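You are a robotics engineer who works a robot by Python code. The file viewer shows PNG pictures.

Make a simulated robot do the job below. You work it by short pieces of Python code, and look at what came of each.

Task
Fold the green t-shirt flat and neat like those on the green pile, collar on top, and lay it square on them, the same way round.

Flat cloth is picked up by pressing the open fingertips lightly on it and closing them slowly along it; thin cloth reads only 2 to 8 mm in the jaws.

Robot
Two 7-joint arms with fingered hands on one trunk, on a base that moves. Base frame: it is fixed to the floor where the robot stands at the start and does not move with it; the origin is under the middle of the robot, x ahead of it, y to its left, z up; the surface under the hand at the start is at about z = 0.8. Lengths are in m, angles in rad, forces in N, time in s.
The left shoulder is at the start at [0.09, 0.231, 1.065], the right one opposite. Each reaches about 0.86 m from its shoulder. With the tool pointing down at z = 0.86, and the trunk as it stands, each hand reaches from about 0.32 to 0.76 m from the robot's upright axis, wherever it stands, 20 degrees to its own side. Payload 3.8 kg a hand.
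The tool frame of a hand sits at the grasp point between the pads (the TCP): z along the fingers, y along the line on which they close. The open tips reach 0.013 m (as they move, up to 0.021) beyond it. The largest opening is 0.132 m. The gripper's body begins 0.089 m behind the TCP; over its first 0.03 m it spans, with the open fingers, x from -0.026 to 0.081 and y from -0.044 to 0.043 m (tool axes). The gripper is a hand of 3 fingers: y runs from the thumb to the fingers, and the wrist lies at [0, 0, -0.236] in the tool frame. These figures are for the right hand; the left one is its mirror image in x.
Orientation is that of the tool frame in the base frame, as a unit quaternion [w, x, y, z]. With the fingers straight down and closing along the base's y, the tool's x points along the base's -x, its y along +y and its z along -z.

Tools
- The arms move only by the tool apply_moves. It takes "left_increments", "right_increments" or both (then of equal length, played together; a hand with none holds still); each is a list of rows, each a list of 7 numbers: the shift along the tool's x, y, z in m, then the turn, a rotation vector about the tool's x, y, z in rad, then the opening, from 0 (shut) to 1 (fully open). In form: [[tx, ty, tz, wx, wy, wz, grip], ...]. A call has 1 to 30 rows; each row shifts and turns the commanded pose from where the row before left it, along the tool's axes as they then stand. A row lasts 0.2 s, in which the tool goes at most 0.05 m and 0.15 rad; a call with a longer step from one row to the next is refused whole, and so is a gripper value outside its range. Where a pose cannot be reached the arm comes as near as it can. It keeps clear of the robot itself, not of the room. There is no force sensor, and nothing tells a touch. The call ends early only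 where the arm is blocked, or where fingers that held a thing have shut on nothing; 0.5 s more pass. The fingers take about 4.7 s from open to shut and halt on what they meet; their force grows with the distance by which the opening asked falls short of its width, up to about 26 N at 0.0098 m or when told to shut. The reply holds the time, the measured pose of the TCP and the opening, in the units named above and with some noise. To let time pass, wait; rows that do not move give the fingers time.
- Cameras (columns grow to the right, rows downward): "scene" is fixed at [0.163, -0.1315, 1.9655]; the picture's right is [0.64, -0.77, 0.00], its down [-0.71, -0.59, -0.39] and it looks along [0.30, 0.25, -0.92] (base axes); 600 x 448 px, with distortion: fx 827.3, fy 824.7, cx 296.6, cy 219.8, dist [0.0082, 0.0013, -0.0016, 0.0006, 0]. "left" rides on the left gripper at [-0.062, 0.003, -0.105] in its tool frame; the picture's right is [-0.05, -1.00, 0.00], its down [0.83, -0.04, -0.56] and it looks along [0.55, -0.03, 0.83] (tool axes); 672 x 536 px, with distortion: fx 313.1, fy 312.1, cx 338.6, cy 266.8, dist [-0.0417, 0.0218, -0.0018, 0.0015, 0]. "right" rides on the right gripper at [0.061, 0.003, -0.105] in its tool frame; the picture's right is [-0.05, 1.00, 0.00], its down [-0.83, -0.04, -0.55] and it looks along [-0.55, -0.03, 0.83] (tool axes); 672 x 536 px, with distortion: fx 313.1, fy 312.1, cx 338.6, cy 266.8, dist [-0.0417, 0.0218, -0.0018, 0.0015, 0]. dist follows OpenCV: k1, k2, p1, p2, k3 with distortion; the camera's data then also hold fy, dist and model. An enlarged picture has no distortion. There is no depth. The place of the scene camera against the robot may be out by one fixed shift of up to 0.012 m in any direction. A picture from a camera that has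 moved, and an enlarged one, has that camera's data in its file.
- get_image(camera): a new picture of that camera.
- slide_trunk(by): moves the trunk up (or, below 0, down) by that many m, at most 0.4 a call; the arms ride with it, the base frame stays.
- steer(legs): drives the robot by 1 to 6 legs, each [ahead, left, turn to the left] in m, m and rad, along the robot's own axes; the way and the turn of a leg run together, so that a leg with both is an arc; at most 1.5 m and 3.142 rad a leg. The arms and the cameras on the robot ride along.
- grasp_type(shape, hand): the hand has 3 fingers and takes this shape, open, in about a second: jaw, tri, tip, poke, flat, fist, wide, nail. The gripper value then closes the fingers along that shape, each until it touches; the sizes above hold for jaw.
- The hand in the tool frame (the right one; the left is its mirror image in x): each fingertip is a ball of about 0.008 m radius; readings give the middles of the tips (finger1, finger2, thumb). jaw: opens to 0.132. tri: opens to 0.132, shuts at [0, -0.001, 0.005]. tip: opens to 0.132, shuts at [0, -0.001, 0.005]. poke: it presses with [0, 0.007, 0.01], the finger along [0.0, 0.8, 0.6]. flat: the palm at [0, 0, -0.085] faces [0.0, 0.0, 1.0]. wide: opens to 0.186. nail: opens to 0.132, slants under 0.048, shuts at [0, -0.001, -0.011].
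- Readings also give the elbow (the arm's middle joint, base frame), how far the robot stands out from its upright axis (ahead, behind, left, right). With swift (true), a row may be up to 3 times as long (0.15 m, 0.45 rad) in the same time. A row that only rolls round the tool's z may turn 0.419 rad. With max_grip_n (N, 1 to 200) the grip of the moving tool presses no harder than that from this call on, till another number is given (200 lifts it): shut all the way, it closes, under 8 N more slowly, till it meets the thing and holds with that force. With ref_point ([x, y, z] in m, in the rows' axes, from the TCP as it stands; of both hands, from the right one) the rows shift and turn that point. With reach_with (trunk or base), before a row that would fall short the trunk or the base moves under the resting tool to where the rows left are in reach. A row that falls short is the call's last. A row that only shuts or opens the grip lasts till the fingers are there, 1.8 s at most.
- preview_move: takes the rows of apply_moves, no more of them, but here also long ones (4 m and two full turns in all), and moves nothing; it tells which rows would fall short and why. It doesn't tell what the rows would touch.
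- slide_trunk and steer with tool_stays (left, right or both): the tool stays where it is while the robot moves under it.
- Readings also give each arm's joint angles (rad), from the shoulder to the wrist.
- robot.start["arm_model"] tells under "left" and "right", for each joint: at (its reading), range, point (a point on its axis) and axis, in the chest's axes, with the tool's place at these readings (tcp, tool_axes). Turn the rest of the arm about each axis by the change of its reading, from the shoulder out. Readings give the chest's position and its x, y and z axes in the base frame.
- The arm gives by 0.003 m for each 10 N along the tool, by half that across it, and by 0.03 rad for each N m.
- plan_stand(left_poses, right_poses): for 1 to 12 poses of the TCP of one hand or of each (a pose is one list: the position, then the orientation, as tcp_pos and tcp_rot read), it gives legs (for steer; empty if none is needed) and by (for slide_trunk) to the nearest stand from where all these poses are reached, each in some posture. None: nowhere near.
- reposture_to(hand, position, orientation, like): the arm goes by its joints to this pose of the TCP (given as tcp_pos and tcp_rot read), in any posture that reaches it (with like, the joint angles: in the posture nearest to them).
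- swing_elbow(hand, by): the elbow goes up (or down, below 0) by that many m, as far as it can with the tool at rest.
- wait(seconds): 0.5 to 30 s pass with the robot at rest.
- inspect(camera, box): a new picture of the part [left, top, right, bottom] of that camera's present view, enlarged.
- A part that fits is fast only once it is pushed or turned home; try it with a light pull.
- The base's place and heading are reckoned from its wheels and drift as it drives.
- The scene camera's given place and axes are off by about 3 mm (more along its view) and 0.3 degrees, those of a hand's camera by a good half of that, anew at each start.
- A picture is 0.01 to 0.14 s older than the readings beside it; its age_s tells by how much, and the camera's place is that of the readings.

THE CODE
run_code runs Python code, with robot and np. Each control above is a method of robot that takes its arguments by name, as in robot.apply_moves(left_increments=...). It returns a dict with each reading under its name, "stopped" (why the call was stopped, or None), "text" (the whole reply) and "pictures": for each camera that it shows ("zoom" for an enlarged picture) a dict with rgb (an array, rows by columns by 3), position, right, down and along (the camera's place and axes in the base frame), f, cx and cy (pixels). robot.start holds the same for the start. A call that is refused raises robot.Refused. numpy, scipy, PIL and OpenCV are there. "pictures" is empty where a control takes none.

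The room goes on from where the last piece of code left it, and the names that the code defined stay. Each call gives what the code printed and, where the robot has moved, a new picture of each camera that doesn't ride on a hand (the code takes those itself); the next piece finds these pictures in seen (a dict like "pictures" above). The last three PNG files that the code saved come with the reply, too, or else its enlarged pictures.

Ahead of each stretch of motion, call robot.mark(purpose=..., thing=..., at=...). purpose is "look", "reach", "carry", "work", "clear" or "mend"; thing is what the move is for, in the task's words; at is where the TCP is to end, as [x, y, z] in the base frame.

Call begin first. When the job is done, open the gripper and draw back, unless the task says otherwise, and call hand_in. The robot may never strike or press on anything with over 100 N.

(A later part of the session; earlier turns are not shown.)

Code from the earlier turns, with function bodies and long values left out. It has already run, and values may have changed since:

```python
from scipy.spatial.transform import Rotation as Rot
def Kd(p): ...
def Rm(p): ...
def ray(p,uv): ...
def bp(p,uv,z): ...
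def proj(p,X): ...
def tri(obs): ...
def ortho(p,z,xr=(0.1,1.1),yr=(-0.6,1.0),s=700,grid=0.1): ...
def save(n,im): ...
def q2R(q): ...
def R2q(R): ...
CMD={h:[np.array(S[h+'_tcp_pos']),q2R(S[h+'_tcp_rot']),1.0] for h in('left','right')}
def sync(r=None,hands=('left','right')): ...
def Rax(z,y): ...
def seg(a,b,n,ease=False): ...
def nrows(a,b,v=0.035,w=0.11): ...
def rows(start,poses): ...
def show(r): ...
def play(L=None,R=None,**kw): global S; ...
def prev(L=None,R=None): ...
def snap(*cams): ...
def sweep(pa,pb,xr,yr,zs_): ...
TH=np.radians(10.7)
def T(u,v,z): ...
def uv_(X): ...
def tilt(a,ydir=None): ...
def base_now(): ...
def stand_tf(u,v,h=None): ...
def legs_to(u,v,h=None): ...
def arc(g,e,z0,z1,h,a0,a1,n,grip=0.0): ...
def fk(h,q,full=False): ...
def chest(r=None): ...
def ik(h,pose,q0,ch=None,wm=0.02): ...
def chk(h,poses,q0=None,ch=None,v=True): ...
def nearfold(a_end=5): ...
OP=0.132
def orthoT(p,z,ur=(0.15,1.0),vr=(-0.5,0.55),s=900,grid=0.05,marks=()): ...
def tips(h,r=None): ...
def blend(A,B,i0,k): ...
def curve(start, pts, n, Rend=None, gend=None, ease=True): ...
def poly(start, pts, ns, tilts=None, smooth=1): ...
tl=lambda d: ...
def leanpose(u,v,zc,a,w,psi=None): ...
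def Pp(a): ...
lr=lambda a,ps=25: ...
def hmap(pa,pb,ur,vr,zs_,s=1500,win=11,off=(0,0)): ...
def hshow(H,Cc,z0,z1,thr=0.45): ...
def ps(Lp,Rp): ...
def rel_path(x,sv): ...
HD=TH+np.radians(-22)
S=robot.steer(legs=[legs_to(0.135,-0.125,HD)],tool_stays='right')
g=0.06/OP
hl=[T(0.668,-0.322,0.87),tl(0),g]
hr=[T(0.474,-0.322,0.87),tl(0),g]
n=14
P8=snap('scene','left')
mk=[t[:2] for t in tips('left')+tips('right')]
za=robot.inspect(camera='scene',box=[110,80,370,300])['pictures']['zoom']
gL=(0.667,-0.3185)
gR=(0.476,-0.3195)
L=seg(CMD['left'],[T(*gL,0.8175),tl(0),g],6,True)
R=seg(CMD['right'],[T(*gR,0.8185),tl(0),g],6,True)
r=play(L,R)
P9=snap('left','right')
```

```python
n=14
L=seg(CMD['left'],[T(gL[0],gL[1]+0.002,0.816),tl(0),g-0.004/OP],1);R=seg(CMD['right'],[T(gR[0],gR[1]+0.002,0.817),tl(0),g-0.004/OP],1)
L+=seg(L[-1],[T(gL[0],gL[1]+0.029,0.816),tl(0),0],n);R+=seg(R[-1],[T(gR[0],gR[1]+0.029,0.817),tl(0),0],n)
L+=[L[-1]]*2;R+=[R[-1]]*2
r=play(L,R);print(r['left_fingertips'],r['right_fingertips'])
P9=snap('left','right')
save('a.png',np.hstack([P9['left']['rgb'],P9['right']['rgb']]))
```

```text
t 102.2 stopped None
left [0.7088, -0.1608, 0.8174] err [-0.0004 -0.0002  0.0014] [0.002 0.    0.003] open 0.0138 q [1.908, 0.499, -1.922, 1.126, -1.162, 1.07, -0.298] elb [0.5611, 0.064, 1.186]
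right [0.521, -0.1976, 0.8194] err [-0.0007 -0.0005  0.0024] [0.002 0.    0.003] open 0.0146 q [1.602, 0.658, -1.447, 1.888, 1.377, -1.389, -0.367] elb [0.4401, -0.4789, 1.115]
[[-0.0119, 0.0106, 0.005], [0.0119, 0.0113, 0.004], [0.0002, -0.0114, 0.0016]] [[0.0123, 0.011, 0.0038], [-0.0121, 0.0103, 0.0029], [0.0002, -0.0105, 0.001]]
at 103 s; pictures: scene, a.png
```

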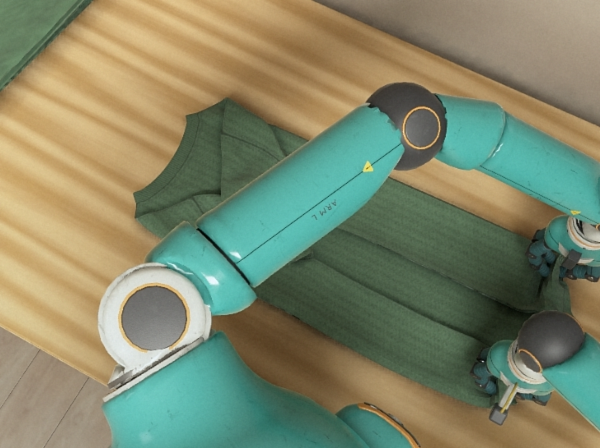

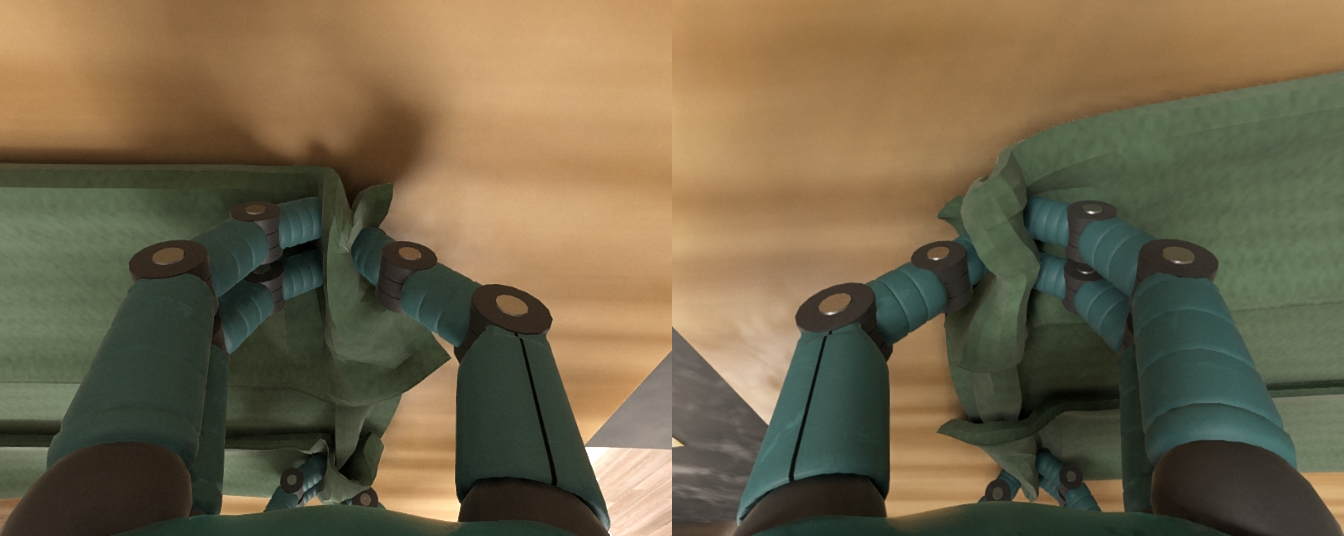

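```python
for nm,uv in {'near sh':(136,218),'far sh':(226,97),'col near':(134,192),'col far':(186,115)}.items(): print(nm,uv_(bp(seen['scene'],uv,0.806)))
robot.mark(purpose='work',thing='green t-shirt, fold the hem up to the shoulders',at=T(0.647,0.21,0.84).tolist())
n=16
L=seg(CMD['left'],[T(0.657,-0.04,1.058),tl(0),0],n,True);R=seg(CMD['right'],[T(0.466,-0.04,1.058),tl(0),0],n,True)
pr=prev(L,R)
if 'every row' in pr['text']:
    r=play(L,R)
    P9=snap('left','right','scene')
    save('a.png',np.hstack([P9['left']['rgb'],P9['right']['rgb']]))
```

```text
near sh [0.4473 0.2937 0.806 ]
far sh [0.6975 0.2842 0.806 ]
col near [0.4825 0.3206 0.806 ]
col far [0.6375 0.3231 0.806 ]
every row is in reach
left fingertips at the last pose, as now bent (base frame): [[0.662, 0.096, 1.054], [0.639, 0.091, 1.054], [0.655, 0.071, 1.056]]
right fingertips at the last pose, as now bent (base frame): [[0.451, 0.055, 1.055], [0.475, 0.059, 1.056], [0.467, 0.036, 1.058]]
t 106.7 stopped None
left [0.6526, 0.083, 1.0574] err [-0.0004  0.0003 -0.0006] [-0.     0.002  0.005] open 0.0128 q [2.351, 1.395, -1.929, 1.806, -1.108, 1.426, -0.443] elb [0.4572, 0.3081, 1.3241]
right [0.4642, 0.0465, 1.0586] err [-0.0011 -0.0007  0.0006] [-0.004 -0.002 -0.004] open 0.0117 q [2.176, 0.084, -1.119, 1.408, 1.792, -1.691, -0.134] elb [0.4521, -0.25, 1.2511]
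at 107 s; pictures: scene, a.png
```

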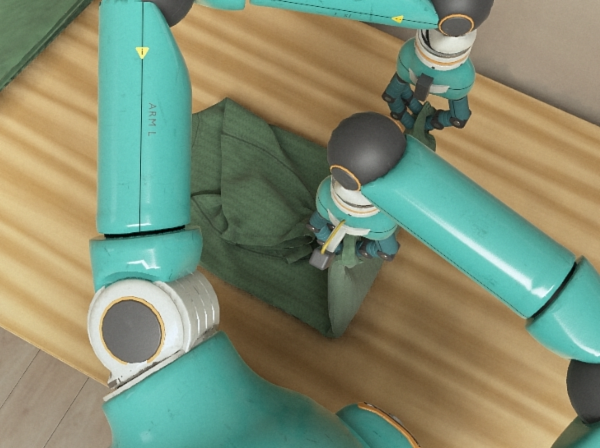

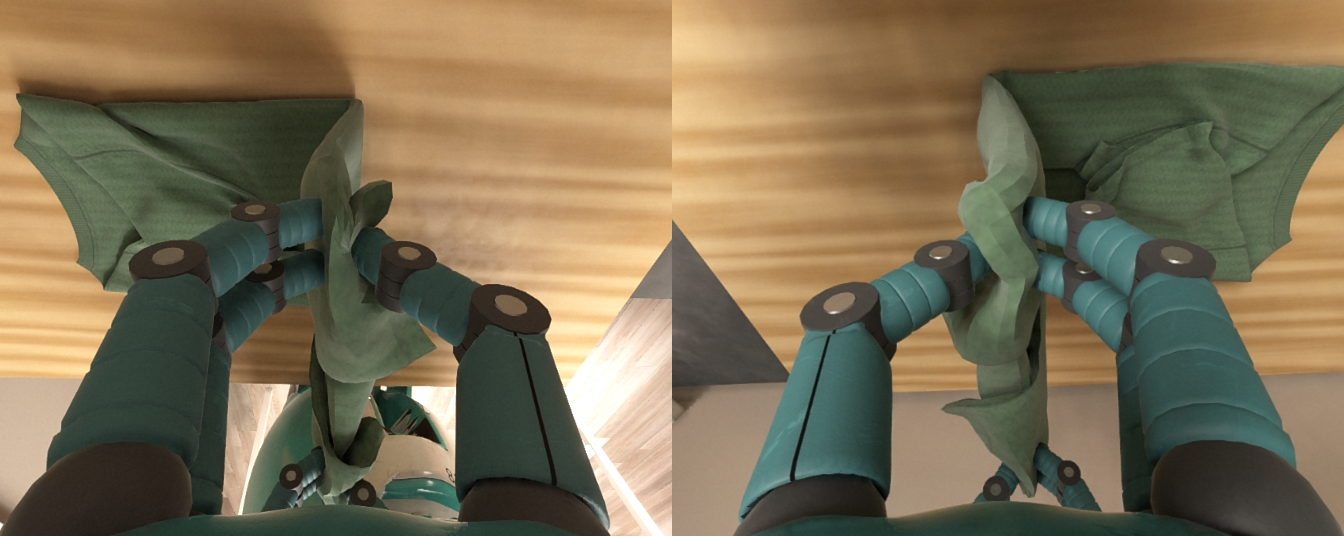

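```python
Pa=snap('left','right','scene')
print(uv_(CMD['left'][0]),uv_(CMD['right'][0]),uv_(np.r_[base_now()[:2],0]),S['left_opening'],S['right_opening'])
save('b.png',np.hstack([orthoT(Pa['left'],0.806,(0.38,0.75),(-0.12,0.40),1300),orthoT(Pa['right'],0.806,(0.38,0.75),(-0.12,0.40),1300)]))
for nm,(p,uv) in {'L far sh':(Pa['left'],(17,94)),'L col far':(Pa['left'],(14,146)),'L col near':(Pa['left'],(78,262)),'L near sh':(Pa['left'],(104,290)),'R far sh':(Pa['right'],(579,281)),'R col far':(Pa['right'],(619,239))}.items(): print(nm,uv_(bp(p,uv,0.806)))
```

```text
[ 0.657 -0.04   1.058] [ 0.466 -0.04   1.058] [ 0.1209 -0.1242  0.    ] 0.0128 0.0117
L far sh [0.6754 0.2882 0.806 ]
L col far [0.6238 0.3192 0.806 ]
L col near [0.4708 0.3138 0.806 ]
L near sh [0.4224 0.2956 0.806 ]
R far sh [0.686  0.2972 0.806 ]
R col far [0.6182 0.324  0.806 ]
at 107 s; pictures: b.png
```

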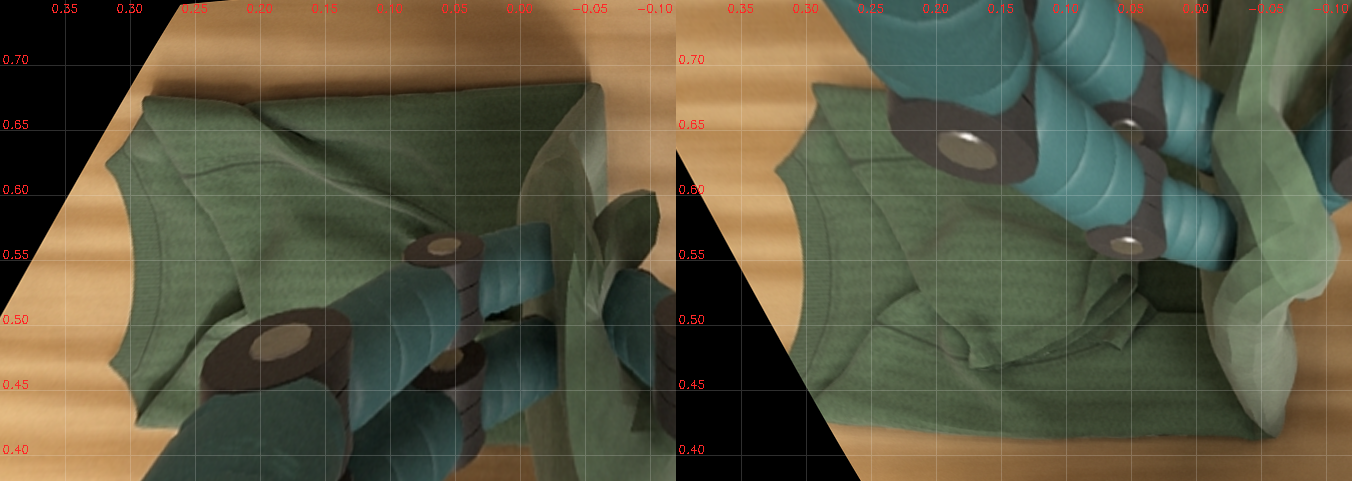

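```python
HD2=TH+np.radians(-18)
f=stand_tf(0.13,0.14,HD2)
Lp=[[T(0.657,-0.04,1.058),tl(0),0],[T(0.645,0.21,0.845),tl(0),0],[T(0.645,0.27,0.84),tl(0),0],[T(0.645,0.25,0.825),tl(0),0]]
Rp=[[T(0.466,-0.04,1.058),tl(0),0],[T(0.454,0.21,0.845),tl(0),0],[T(0.454,0.27,0.84),tl(0),0],[T(0.454,0.25,0.825),tl(0),0]]
chk('left',[f(p) for p in Lp]);chk('right',[f(p) for p in Rp])
pr=prev([f(p) for p in Lp],[f(p) for p in Rp])
if 'every row' in pr['text']:
    lg=legs_to(0.13,0.14,HD2);print(lg)
    # a leg's way is driven along the turning axes: give it in the axes half way through the turn
    d=Rot.from_euler('z',-lg[2]/2).apply([lg[0],lg[1],0]);lg=[float(d[0]),float(d[1]),lg[2]]
    S=robot.steer(legs=[lg],tool_stays='both');show(S);print(uv_(np.r_[base_now()[:2],0]),np.degrees(base_now()[2]-TH))
    sync()
    Pa=snap('left','right','scene')
    save('a.png',np.hstack([Pa['left']['rgb'],Pa['right']['rgb']]))
    save('b.png',np.hstack([orthoT(Pa['left'],0.806,(0.38,0.75),(-0.12,0.40),1300),orthoT(Pa['right'],0.806,(0.38,0.75),(-0.12,0.40),1300)]))
```

```text
left [ 2.25  0.5  -1.73  1.01 -1.    1.5  -0.36] 0.0 0.51
left [ 1.79  1.16 -1.76  1.85 -1.51  1.12 -0.23] 0.0 0.66
left [ 1.67  1.33 -1.67  1.91 -1.56  1.14 -0.33] 0.0 0.6
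left [ 1.6   1.26 -1.61  1.88 -1.6   1.16 -0.29] 0.0 0.63
right [ 2.09  0.98 -1.33  2.02  1.96 -1.55 -0.38] 0.0 0.46
right [ 1.95  0.1  -1.57  1.62  1.59 -1.27  0.04] 0.0 0.5
right [ 1.98 -0.09 -1.55  1.4   1.62 -1.28 -0.  ] 0.0 0.31
right [ 1.94 -0.04 -1.58  1.46  1.58 -1.26  0.01] 0.0 0.36
every row is in reach
left fingertips at the last pose, as now bent (base frame): [[0.651, 0.08, 0.821], [0.628, 0.077, 0.821], [0.642, 0.056, 0.823]]
right fingertips at the last pose, as now bent (base frame): [[0.437, 0.056, 0.822], [0.461, 0.058, 0.822], [0.452, 0.036, 0.824]]
[-0.09126604587325728, 0.24811649816066927, 0.07259096460441394]
t 113.1 stopped None
left [0.6572, 0.0828, 1.0578] err [ 0.0042  0.0001 -0.0002] [-0.002 -0.004  0.005] open 0.0128 q [2.285, 0.492, -1.803, 1.016, -0.939, 1.468, -0.384] elb [0.477, 0.321, 1.307]
right [0.4685, 0.047, 1.059] err [ 0.0032 -0.0002  0.001 ] [-0.006 -0.003  0.001] open 0.0117 q [1.841, 0.887, -1.002, 2.018, 1.848, -1.784, -0.3] elb [0.4079, -0.238, 1.223]
[0.1356 0.1409 0.    ] -17.804676659622206
at 114 s; pictures: scene, a.png, b.png
```

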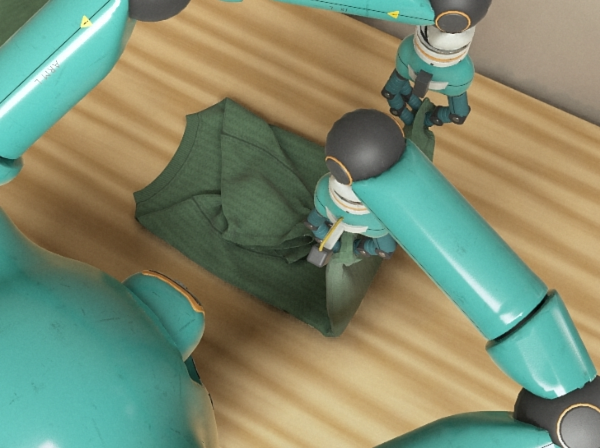

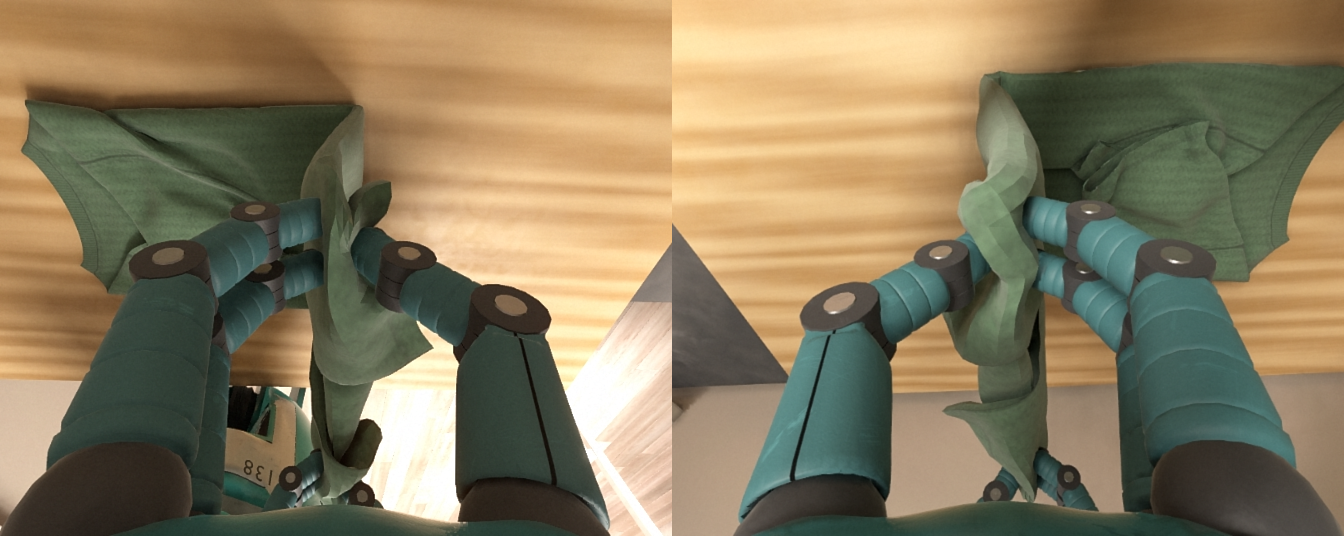

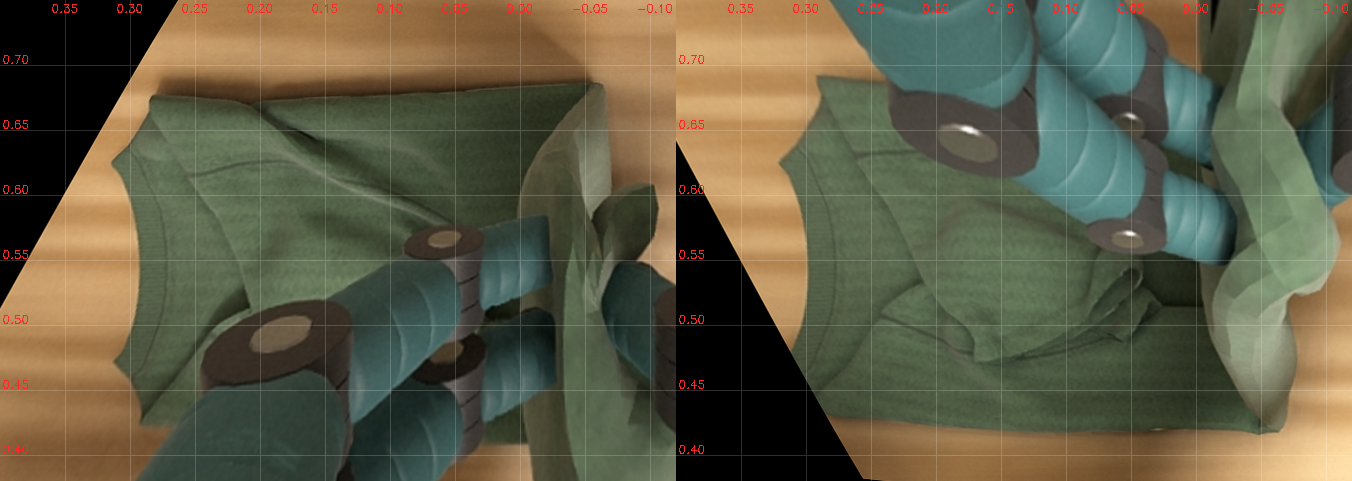

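```python
n=17
L=seg(CMD['left'],[T(0.647,0.200,0.844),tl(0),0],n,True);R=seg(CMD['right'],[T(0.458,0.203,0.846),tl(0),0],n,True)
pr=prev(L,R)
if 'every row' in pr['text']:
    r=play(L,R)
    Pa=snap('left','right','scene')
    save('a.png',np.hstack([Pa['left']['rgb'],Pa['right']['rgb']]))
    save('b.png',orthoT(Pa['scene'],0.815,(0.3,0.85),(-0.2,0.5),1300))
```

```text
every row is in reach
left fingertips at the last pose, as now bent (base frame): [[0.608, 0.33, 0.84], [0.585, 0.325, 0.84], [0.601, 0.305, 0.842]]
right fingertips at the last pose, as now bent (base frame): [[0.398, 0.293, 0.842], [0.422, 0.296, 0.842], [0.414, 0.275, 0.844]]
t 117.9 stopped None
left [0.5989, 0.3173, 0.8441] err [0.0003 0.0007 0.0001] [ 0.002 -0.004  0.005] open 0.0126 q [2.033, 1.068, -2.103, 1.838, -1.361, 0.904, -0.248] elb [0.472, 0.522, 1.259]
right [0.4119, 0.2842, 0.8456] err [-0.0004 -0.0003 -0.0004] [-0.002  0.004  0.005] open 0.0117 q [1.758, 0.106, -1.415, 1.644, 1.422, -1.466, 0.023] elb [0.4439, -0.012, 1.1169]
at 118 s; pictures: scene, a.png, b.png
```

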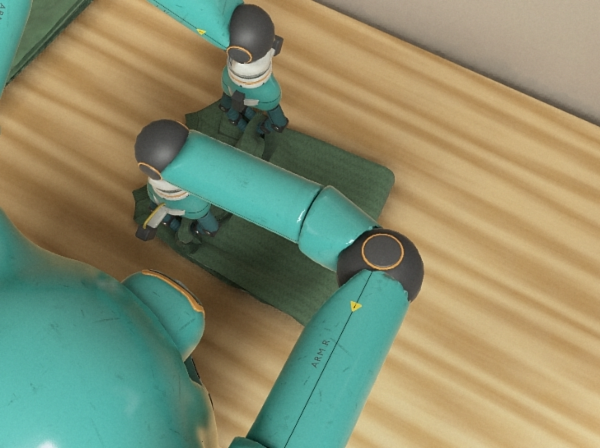

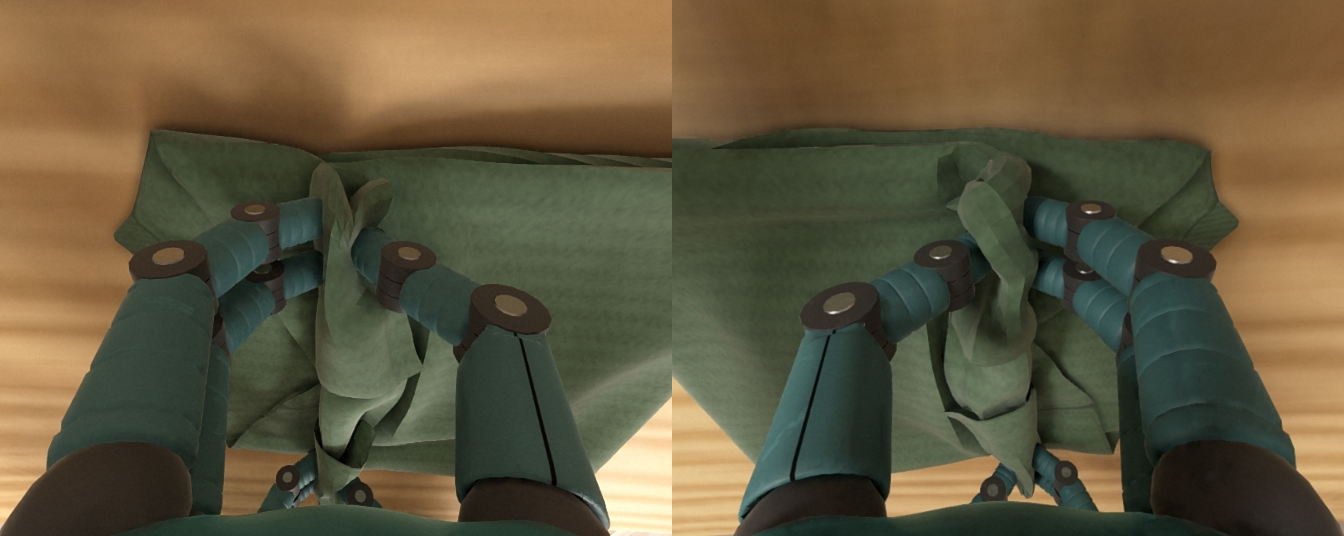

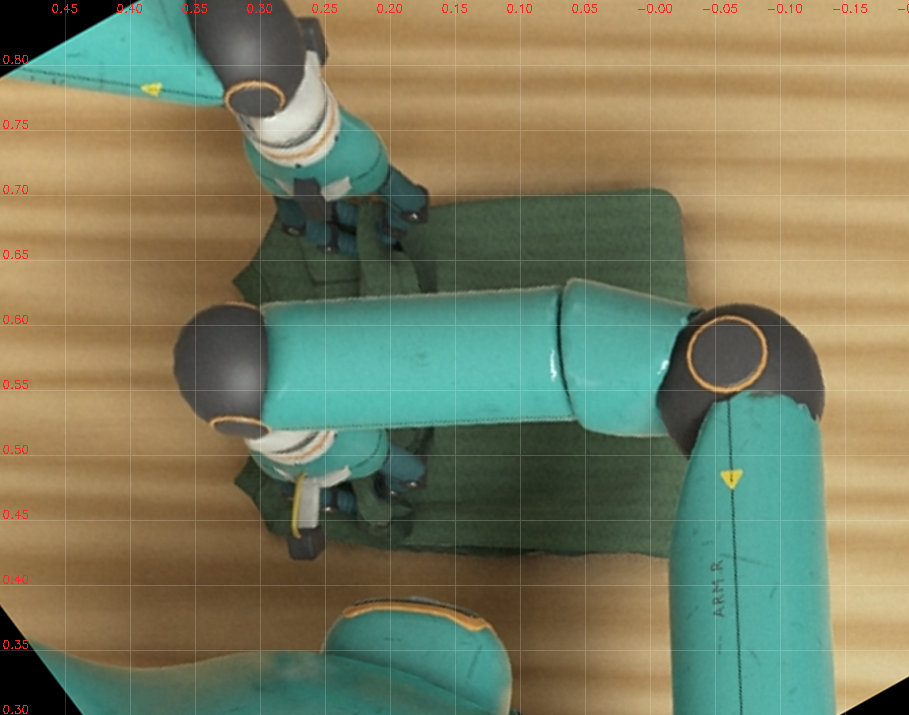

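```python
robot.mark(purpose='work',thing='green t-shirt, lay the hem edge flat',at=T(0.647,0.27,0.84).tolist())
g=0.08/OP
n=13
L=seg(CMD['left'],[T(0.647,0.198,0.850),tl(0),g],n);R=seg(CMD['right'],[T(0.458,0.201,0.852),tl(0),g],n)
r=play(L,R);print(tips('left'),tips('right'))
Pa=snap('left','right','scene')
save('a.png',np.hstack([Pa['left']['rgb'],Pa['right']['rgb']]))
```

```text
t 123.6 stopped None
left [0.5999, 0.3145, 0.8506] err [ 0.0009 -0.0002  0.0006] [ 0.001 -0.006  0.005] open 0.0789 q [2.044, 1.068, -2.094, 1.838, -1.353, 0.918, -0.25] elb [0.4708, 0.5209, 1.2618]
right [0.4123, 0.2823, 0.8521] err [-0.0004 -0.0002  0.0001] [-0.004  0.002  0.005] open 0.0792 q [1.765, 0.117, -1.405, 1.656, 1.431, -1.475, 0.024] elb [0.445, -0.0141, 1.1201]
[array([0.6598, 0.2443, 0.8458]), array([0.6363, 0.2452, 0.8446]), array([0.6485, 0.1487, 0.8461])] [array([0.446 , 0.2483, 0.8461]), array([0.4695, 0.2486, 0.8456]), array([0.4573, 0.1515, 0.8467])]
at 124 s; pictures: scene, a.png
```

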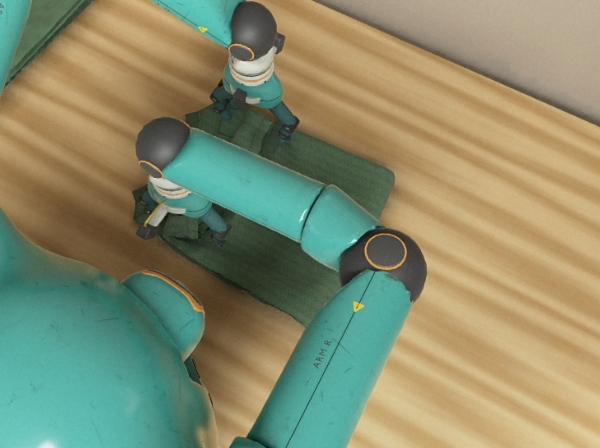

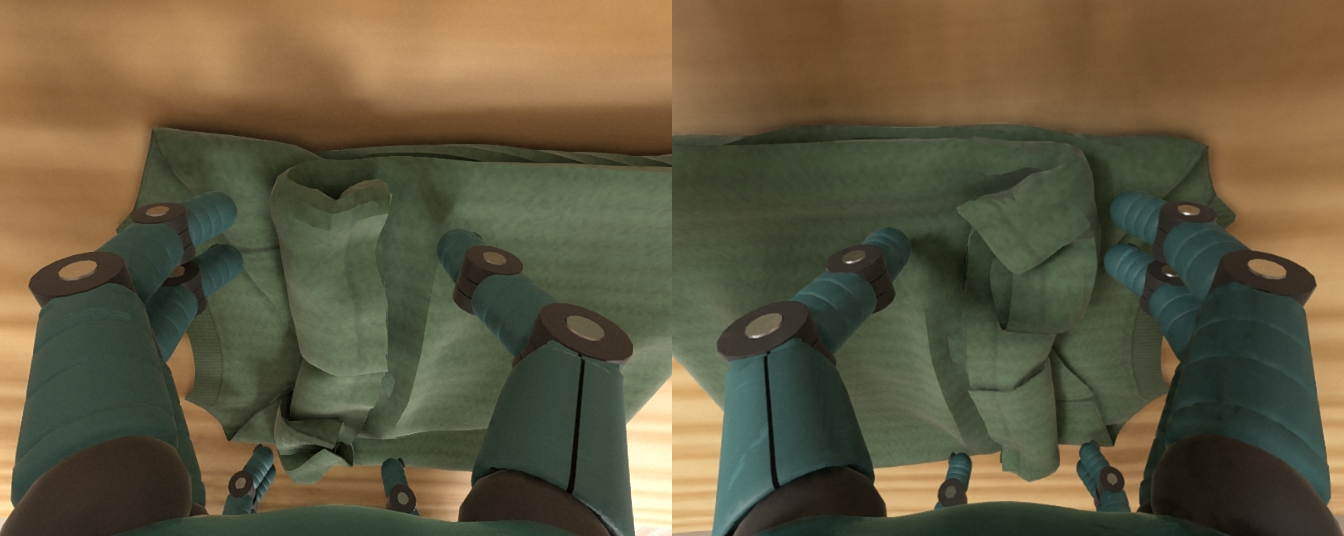

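```python
ur,vr=(0.40,0.72),(0.05,0.34)
H,Cc=hmap(Pa['left'],Pa['right'],ur,vr,np.arange(0.798,0.86,0.001),win=8)
save('a.png',np.hstack([hshow(H,Cc,0.8,0.85,0.35),orthoT(Pa['left'],0.825,(ur[0],ur[1]+1e-7),(vr[0],vr[1]+1e-7),1500),orthoT(Pa['right'],0.825,(ur[0],ur[1]+1e-7),(vr[0],vr[1]+1e-7),1500)]))
zl=robot.inspect(camera='left',box=[200,120,520,500])['pictures']['zoom']
zr=robot.inspect(camera='right',box=[170,120,490,500])['pictures']['zoom']
save('b.png',np.hstack([zl['rgb'],zr['rgb']]))
```

```text
at 124 s; pictures: a.png, b.png
```

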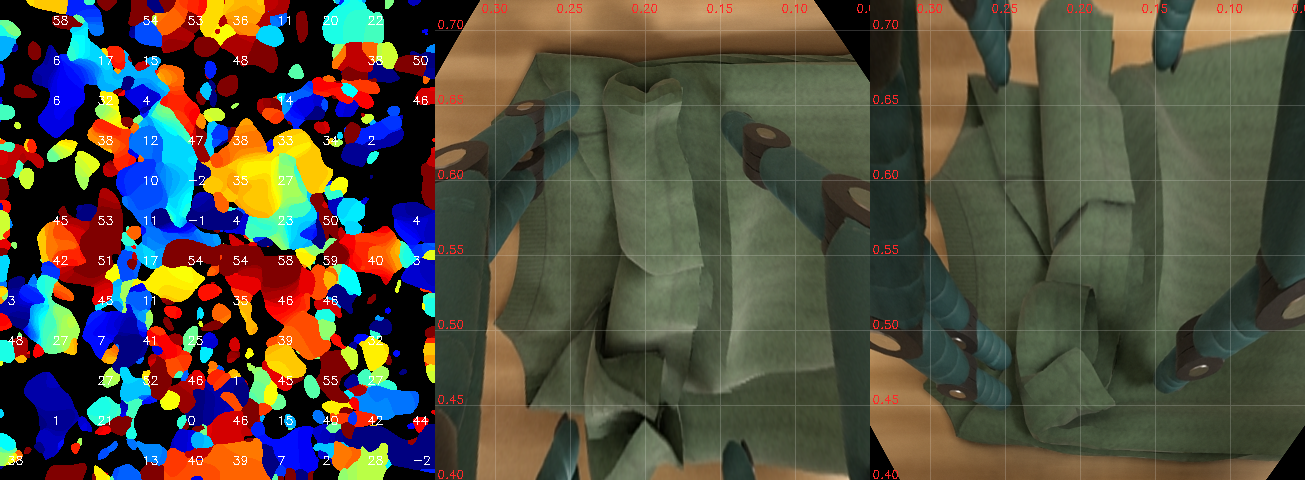

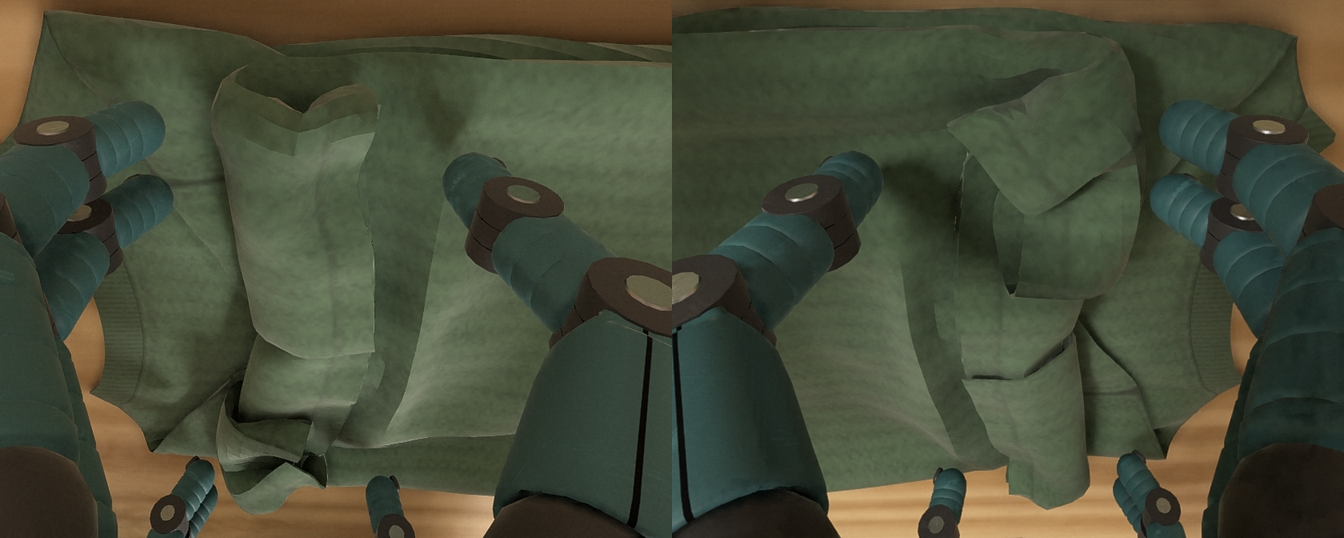

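```python
def thumbpath(u,dz):
    out=[]
    for tv,z,w in [(0.162,0.840,0.075),(0.195,0.841,0.07),(0.235,0.847,0.06),(0.285,0.841,0.05),(0.283,0.872,0.05)]:
        out.append([T(u,tv+w/2+0.008,z+dz),tl(0),w/OP])
    return out
ns=[2,3,3,4,3]
L=poly(CMD['left'],thumbpath(0.635,0),ns);R=poly(CMD['right'],thumbpath(0.466,0.002),ns)
pr=prev(L,R)
if 'every row' in pr['text']:
    r=play(L,R);print(tips('left'),tips('right'))
    Pb=snap('left','right','scene')
    save('a.png',np.hstack([Pb['left']['rgb'],Pb['right']['rgb']]))
    save('b.png',np.hstack([orthoT(Pb['left'],0.815,(0.38,0.72),(0.1,0.4),1600),orthoT(Pb['right'],0.815,(0.38,0.72),(0.1,0.4),1600)]))
```

```text
every row is in reach
left fingertips at the last pose, as now bent (base frame): [[0.569, 0.476, 0.867], [0.545, 0.473, 0.866], [0.575, 0.38, 0.868]]
right fingertips at the last pose, as now bent (base frame): [[0.378, 0.44, 0.868], [0.402, 0.446, 0.868], [0.408, 0.348, 0.869]]
t 127.2 stopped None
left [0.5657, 0.4283, 0.8725] err [ 0.0004 -0.0001  0.0005] [0.004 0.002 0.003] open 0.05 q [2.068, 1.445, -2.145, 2.009, -1.421, 0.983, -0.435] elb [0.3969, 0.6169, 1.27]
right [0.3983, 0.3968, 0.8744] err [-0.0009 -0.0002  0.0004] [ 0.     0.    -0.001] open 0.05 q [1.88, -0.243, -1.309, 1.187, 1.457, -1.524, -0.084] elb [0.401, 0.098, 1.1278]
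[array([0.6469, 0.3484, 0.8662]), array([0.6233, 0.3485, 0.8666]), array([0.6357, 0.2821, 0.8687])] [array([0.4521, 0.3491, 0.8699]), array([0.4764, 0.3486, 0.8686]), array([0.4654, 0.2819, 0.8709])]
at 127 s; pictures: scene, a.png, b.png
```

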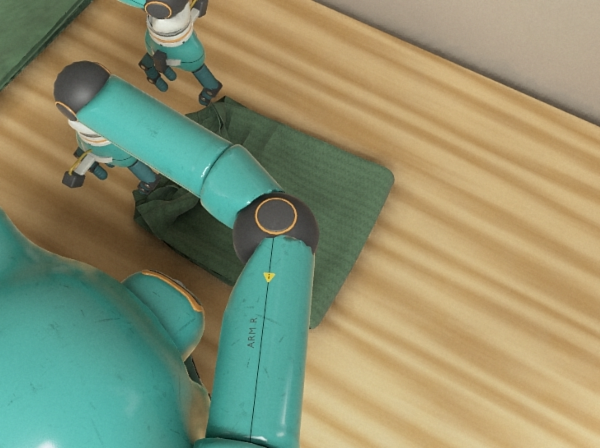

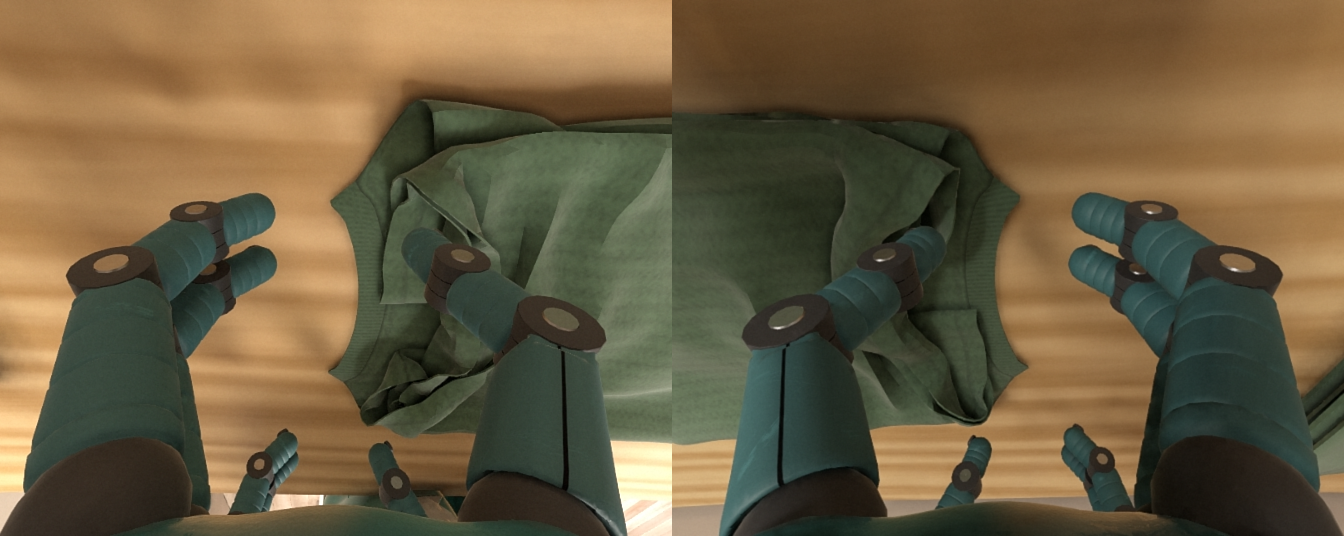

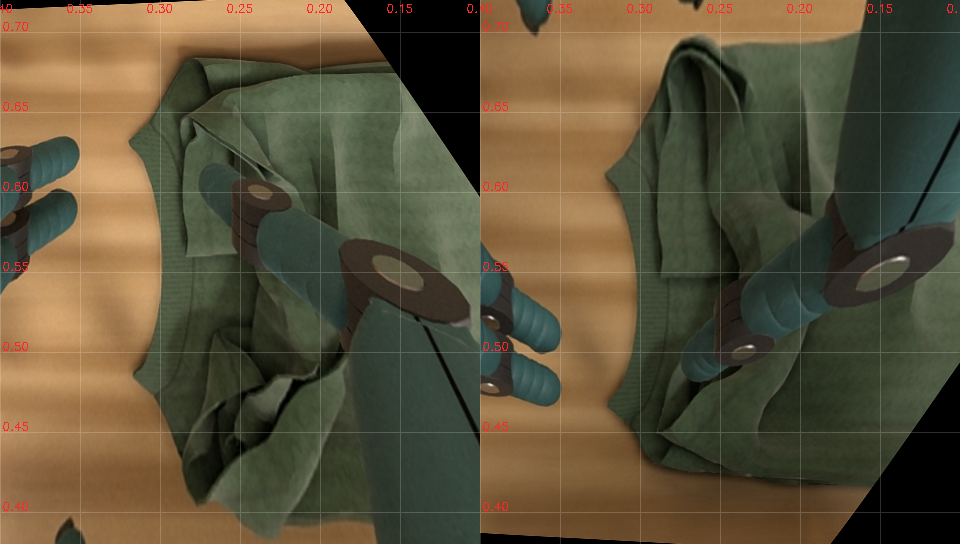

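```python
zl=robot.inspect(camera='left',box=[310,80,640,450])['pictures']['zoom']
zr=robot.inspect(camera='right',box=[60,90,380,450])['pictures']['zoom']
zs=robot.inspect(camera='scene',box=[110,80,310,260])['pictures']['zoom']
```

```text
at 127 s; pictures: 296_zoom.png, 297_zoom.png, 298_zoom.png
```

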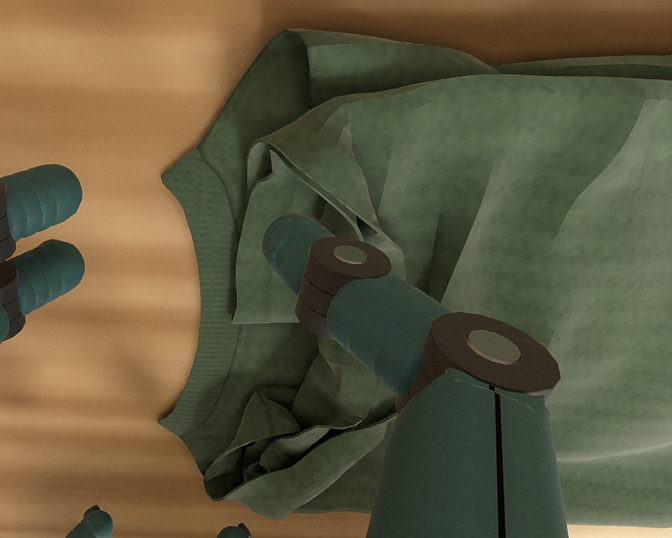

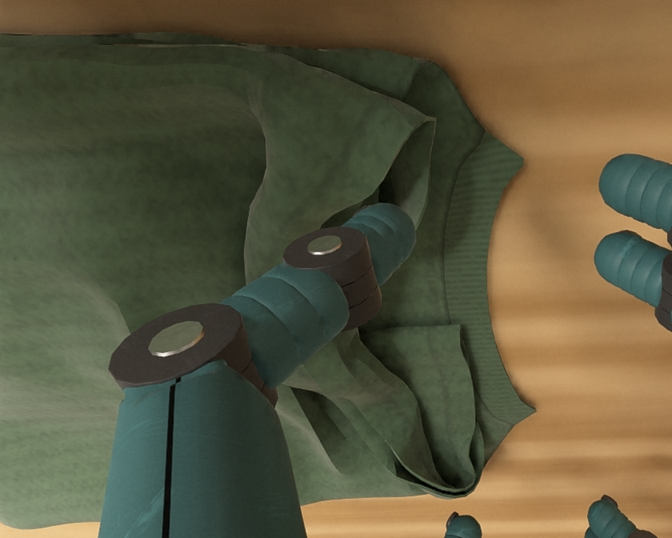

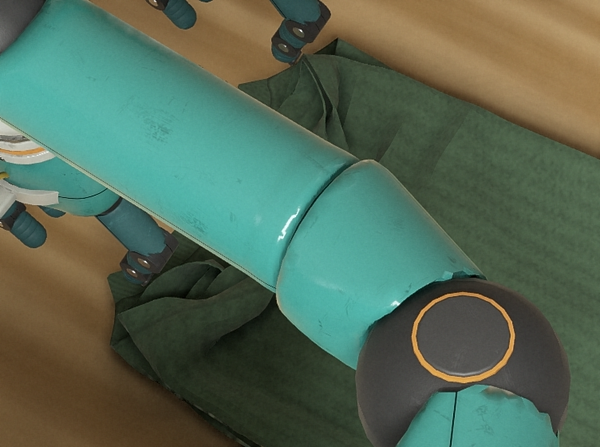

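```python
w=0.05
L=curve(CMD['left'],[T(0.60,0.25,0.89),T(0.565,0.155+w/2+0.008,0.875)],8,tl(0),w/OP)
R=curve(CMD['right'],[T(0.44,0.30,0.89),T(0.43,0.265,0.89)],8,tl(0),0.085/OP)
pr=prev(L,R)
if 'every row' in pr['text']:
    r=play(L,R);print(tips('left'),tips('right'))
    Pc=snap('left','right','scene')
    save('a.png',np.hstack([Pc['left']['rgb'],Pc['right']['rgb']]))
    ur,vr=(0.40,0.72),(0.08,0.36)
    H,Cc=hmap(Pc['left'],Pb['left'],ur,vr,np.arange(0.798,0.865,0.001),win=7)
    save('b.png',np.hstack([hshow(H,Cc,0.8,0.86,0.45),orthoT(Pc['left'],0.83,(ur[0],ur[1]+1e-7),(vr[0],vr[1]+1e-7),1500),orthoT(Pc['right'],0.83,(ur[0],ur[1]+1e-7),(vr[0],vr[1]+1e-7),1500)]))
```

```text
every row is in reach
left fingertips at the last pose, as now bent (base frame): [[0.526, 0.324, 0.869], [0.503, 0.32, 0.871], [0.527, 0.256, 0.872]]
right fingertips at the last pose, as now bent (base frame): [[0.355, 0.37, 0.885], [0.379, 0.374, 0.885], [0.379, 0.306, 0.886]]
t 129.3 stopped None
left [0.5201, 0.2891, 0.875] err [-0.0002 -0.0005  0.    ] [-0.     0.002  0.003] open 0.05 q [2.119, 1.112, -2.059, 2.14, -1.471, 0.951, 0.058] elb [0.4611, 0.5279, 1.2819]
right [0.3724, 0.3395, 0.89] err [-0.0009 -0.0007  0.    ] [ 0.002  0.    -0.001] open 0.0819 q [1.85, -0.061, -1.312, 1.557, 1.468, -1.559, 0.101] elb [0.429, 0.0462, 1.1331]
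[array([0.5762, 0.2201, 0.8689]), array([0.5526, 0.2202, 0.8692]), array([0.565 , 0.1538, 0.8711])] [array([0.4168, 0.3142, 0.8855]), array([0.441 , 0.3149, 0.8846]), array([0.4292, 0.2126, 0.8859])]
at 129 s; pictures: scene, a.png, b.png
```

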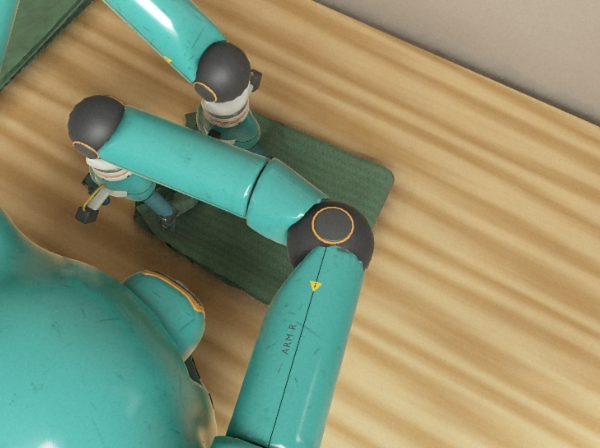

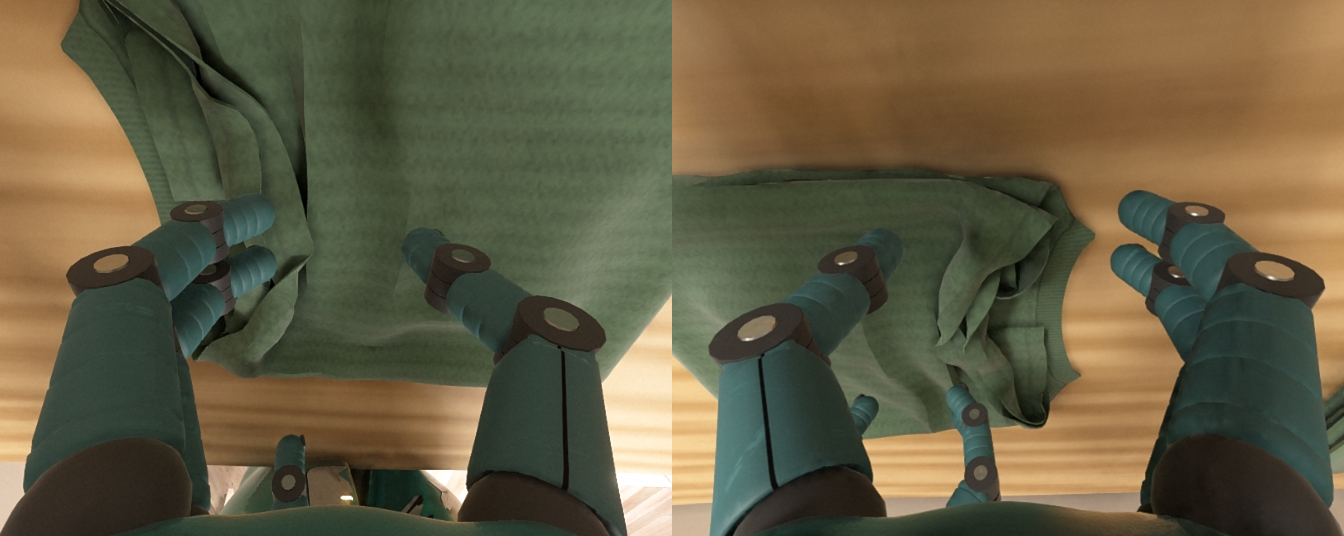

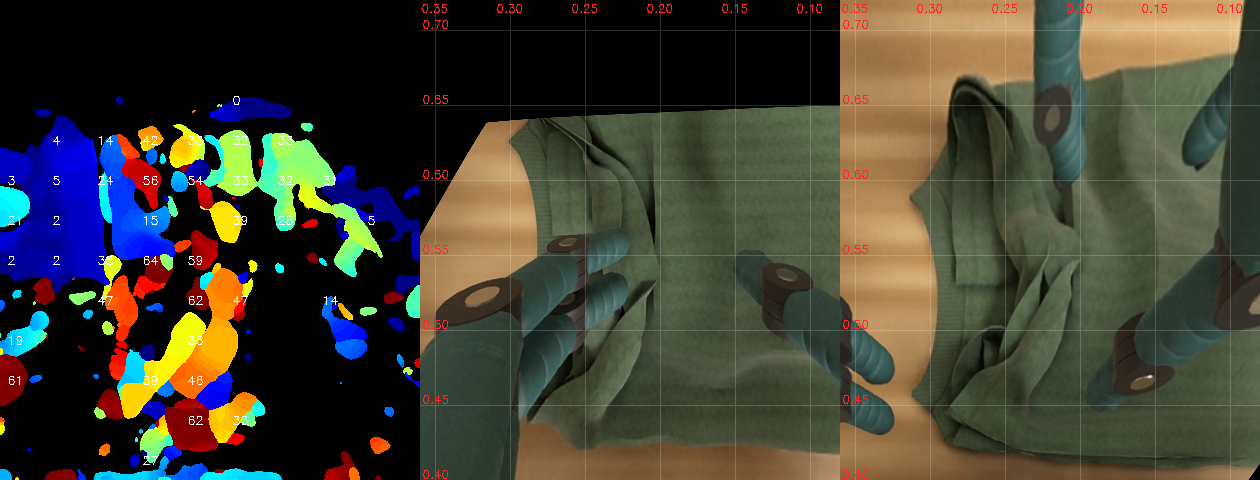

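```python
w=0.05
pts=[[T(u,tv+w/2+0.008,z),tl(0),w/OP] for u,tv,z in [(0.553,0.178,0.843),(0.55,0.205,0.841),(0.55,0.24,0.840),(0.55,0.285,0.833),(0.56,0.29,0.87)]]
L=poly(CMD['left'],pts,[3,2,3,4,3])
L+=curve(L[-1],[T(0.60,0.30,0.895),T(0.64,0.258,0.885)],7,tl(0),0.085/OP)
pr=prev(L)
if 'every row' in pr['text']:
    r=play(L);print(tips('left'),tips('right'))
    Pd=snap('left','right','scene')
    save('a.png',np.hstack([Pd['left']['rgb'],Pd['right']['rgb']]))
    mk=[t[:2] for t in tips('left')+tips('right')]
    save('b.png',np.hstack([orthoT(Pd['left'],0.815,(0.38,0.72),(0.1,0.4),1600,marks=mk),orthoT(Pd['right'],0.815,(0.38,0.72),(0.1,0.4),1600,marks=mk)]))
```

```text
every row is in reach
left fingertips at the last pose, as now bent (base frame): [[0.587, 0.407, 0.88], [0.563, 0.402, 0.881], [0.587, 0.339, 0.882]]
t 134.1 stopped None
left [0.5818, 0.372, 0.8855] err [ 0.0008 -0.0003  0.0005] [-0.     0.002  0.003] open 0.0831 q [2.033, 1.316, -2.0, 1.962, -1.389, 1.052, -0.328] elb [0.4291, 0.5859, 1.265]
right [0.3727, 0.3395, 0.8902] err [-0.0006 -0.0007  0.0002] [ 0.002  0.    -0.001] open 0.0819 q [1.854, -0.061, -1.311, 1.557, 1.47, -1.56, 0.101] elb [0.43, 0.046, 1.1331]
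[array([0.653 , 0.3077, 0.879 ]), array([0.6291, 0.3072, 0.8804]), array([0.6408, 0.2056, 0.8818])] [array([0.4171, 0.3142, 0.8857]), array([0.4413, 0.3148, 0.8848]), array([0.4295, 0.2126, 0.8861])]
at 134 s; pictures: scene, a.png, b.png
```

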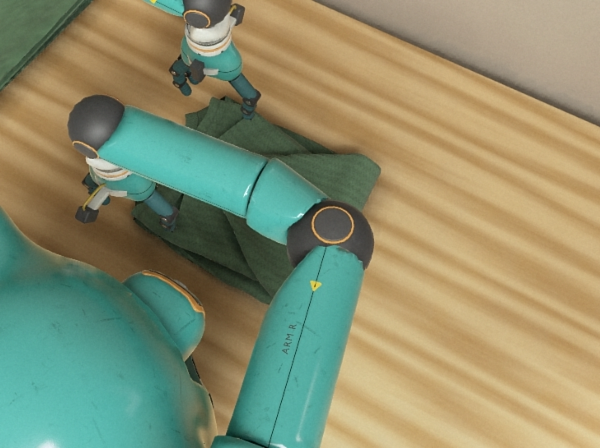

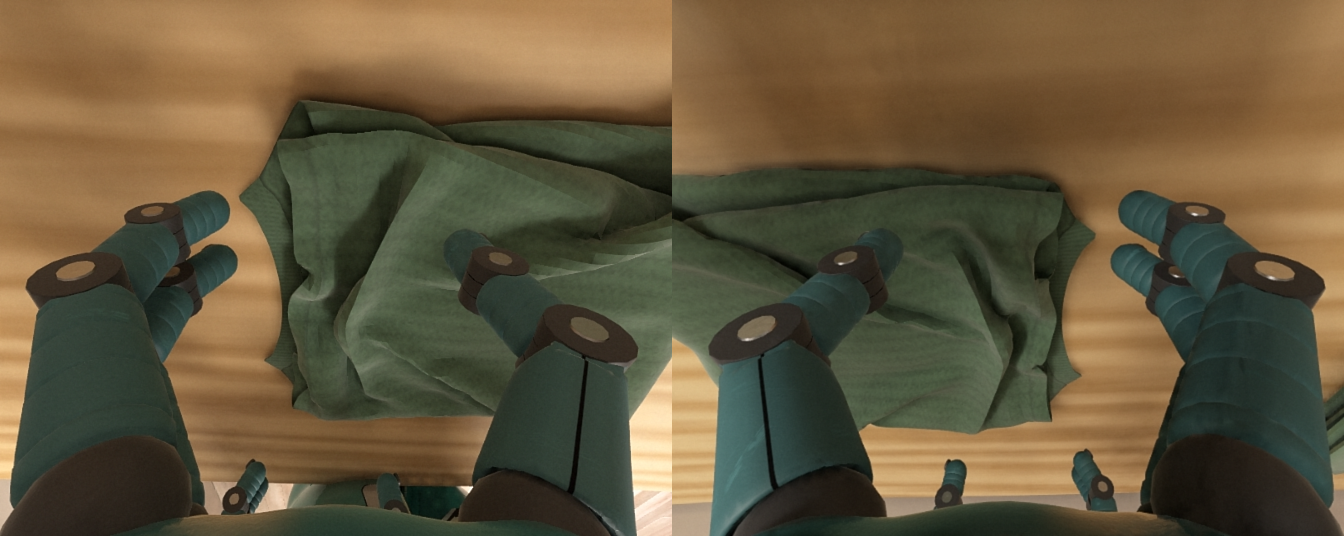

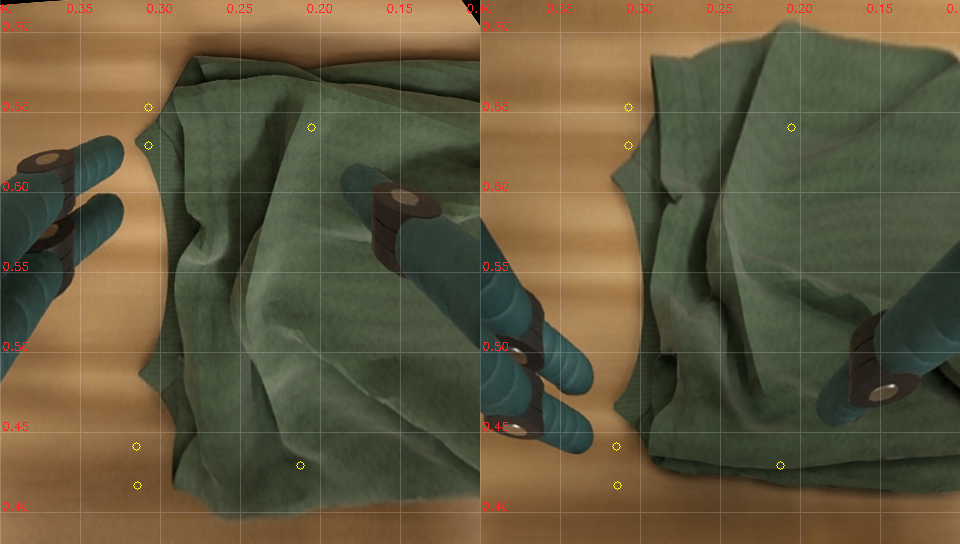

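```python
zs=robot.inspect(camera='scene',box=[110,80,420,330])['pictures']['zoom']
save('a.png',zs['rgb'])
save('b.png',np.hstack([orthoT(Pd['scene'],0.815,(0.36,0.76),(-0.1,0.36),1200),orthoT(Pb['scene'],0.815,(0.36,0.76),(-0.1,0.36),1200)]))
save('c.png',np.hstack([orthoT(Pd['left'],0.82,(0.36,0.76),(-0.1,0.36),1200),orthoT(Pd['right'],0.82,(0.36,0.76),(-0.1,0.36),1200)]))
```

```text
at 134 s; pictures: a.png, b.png, c.png
```

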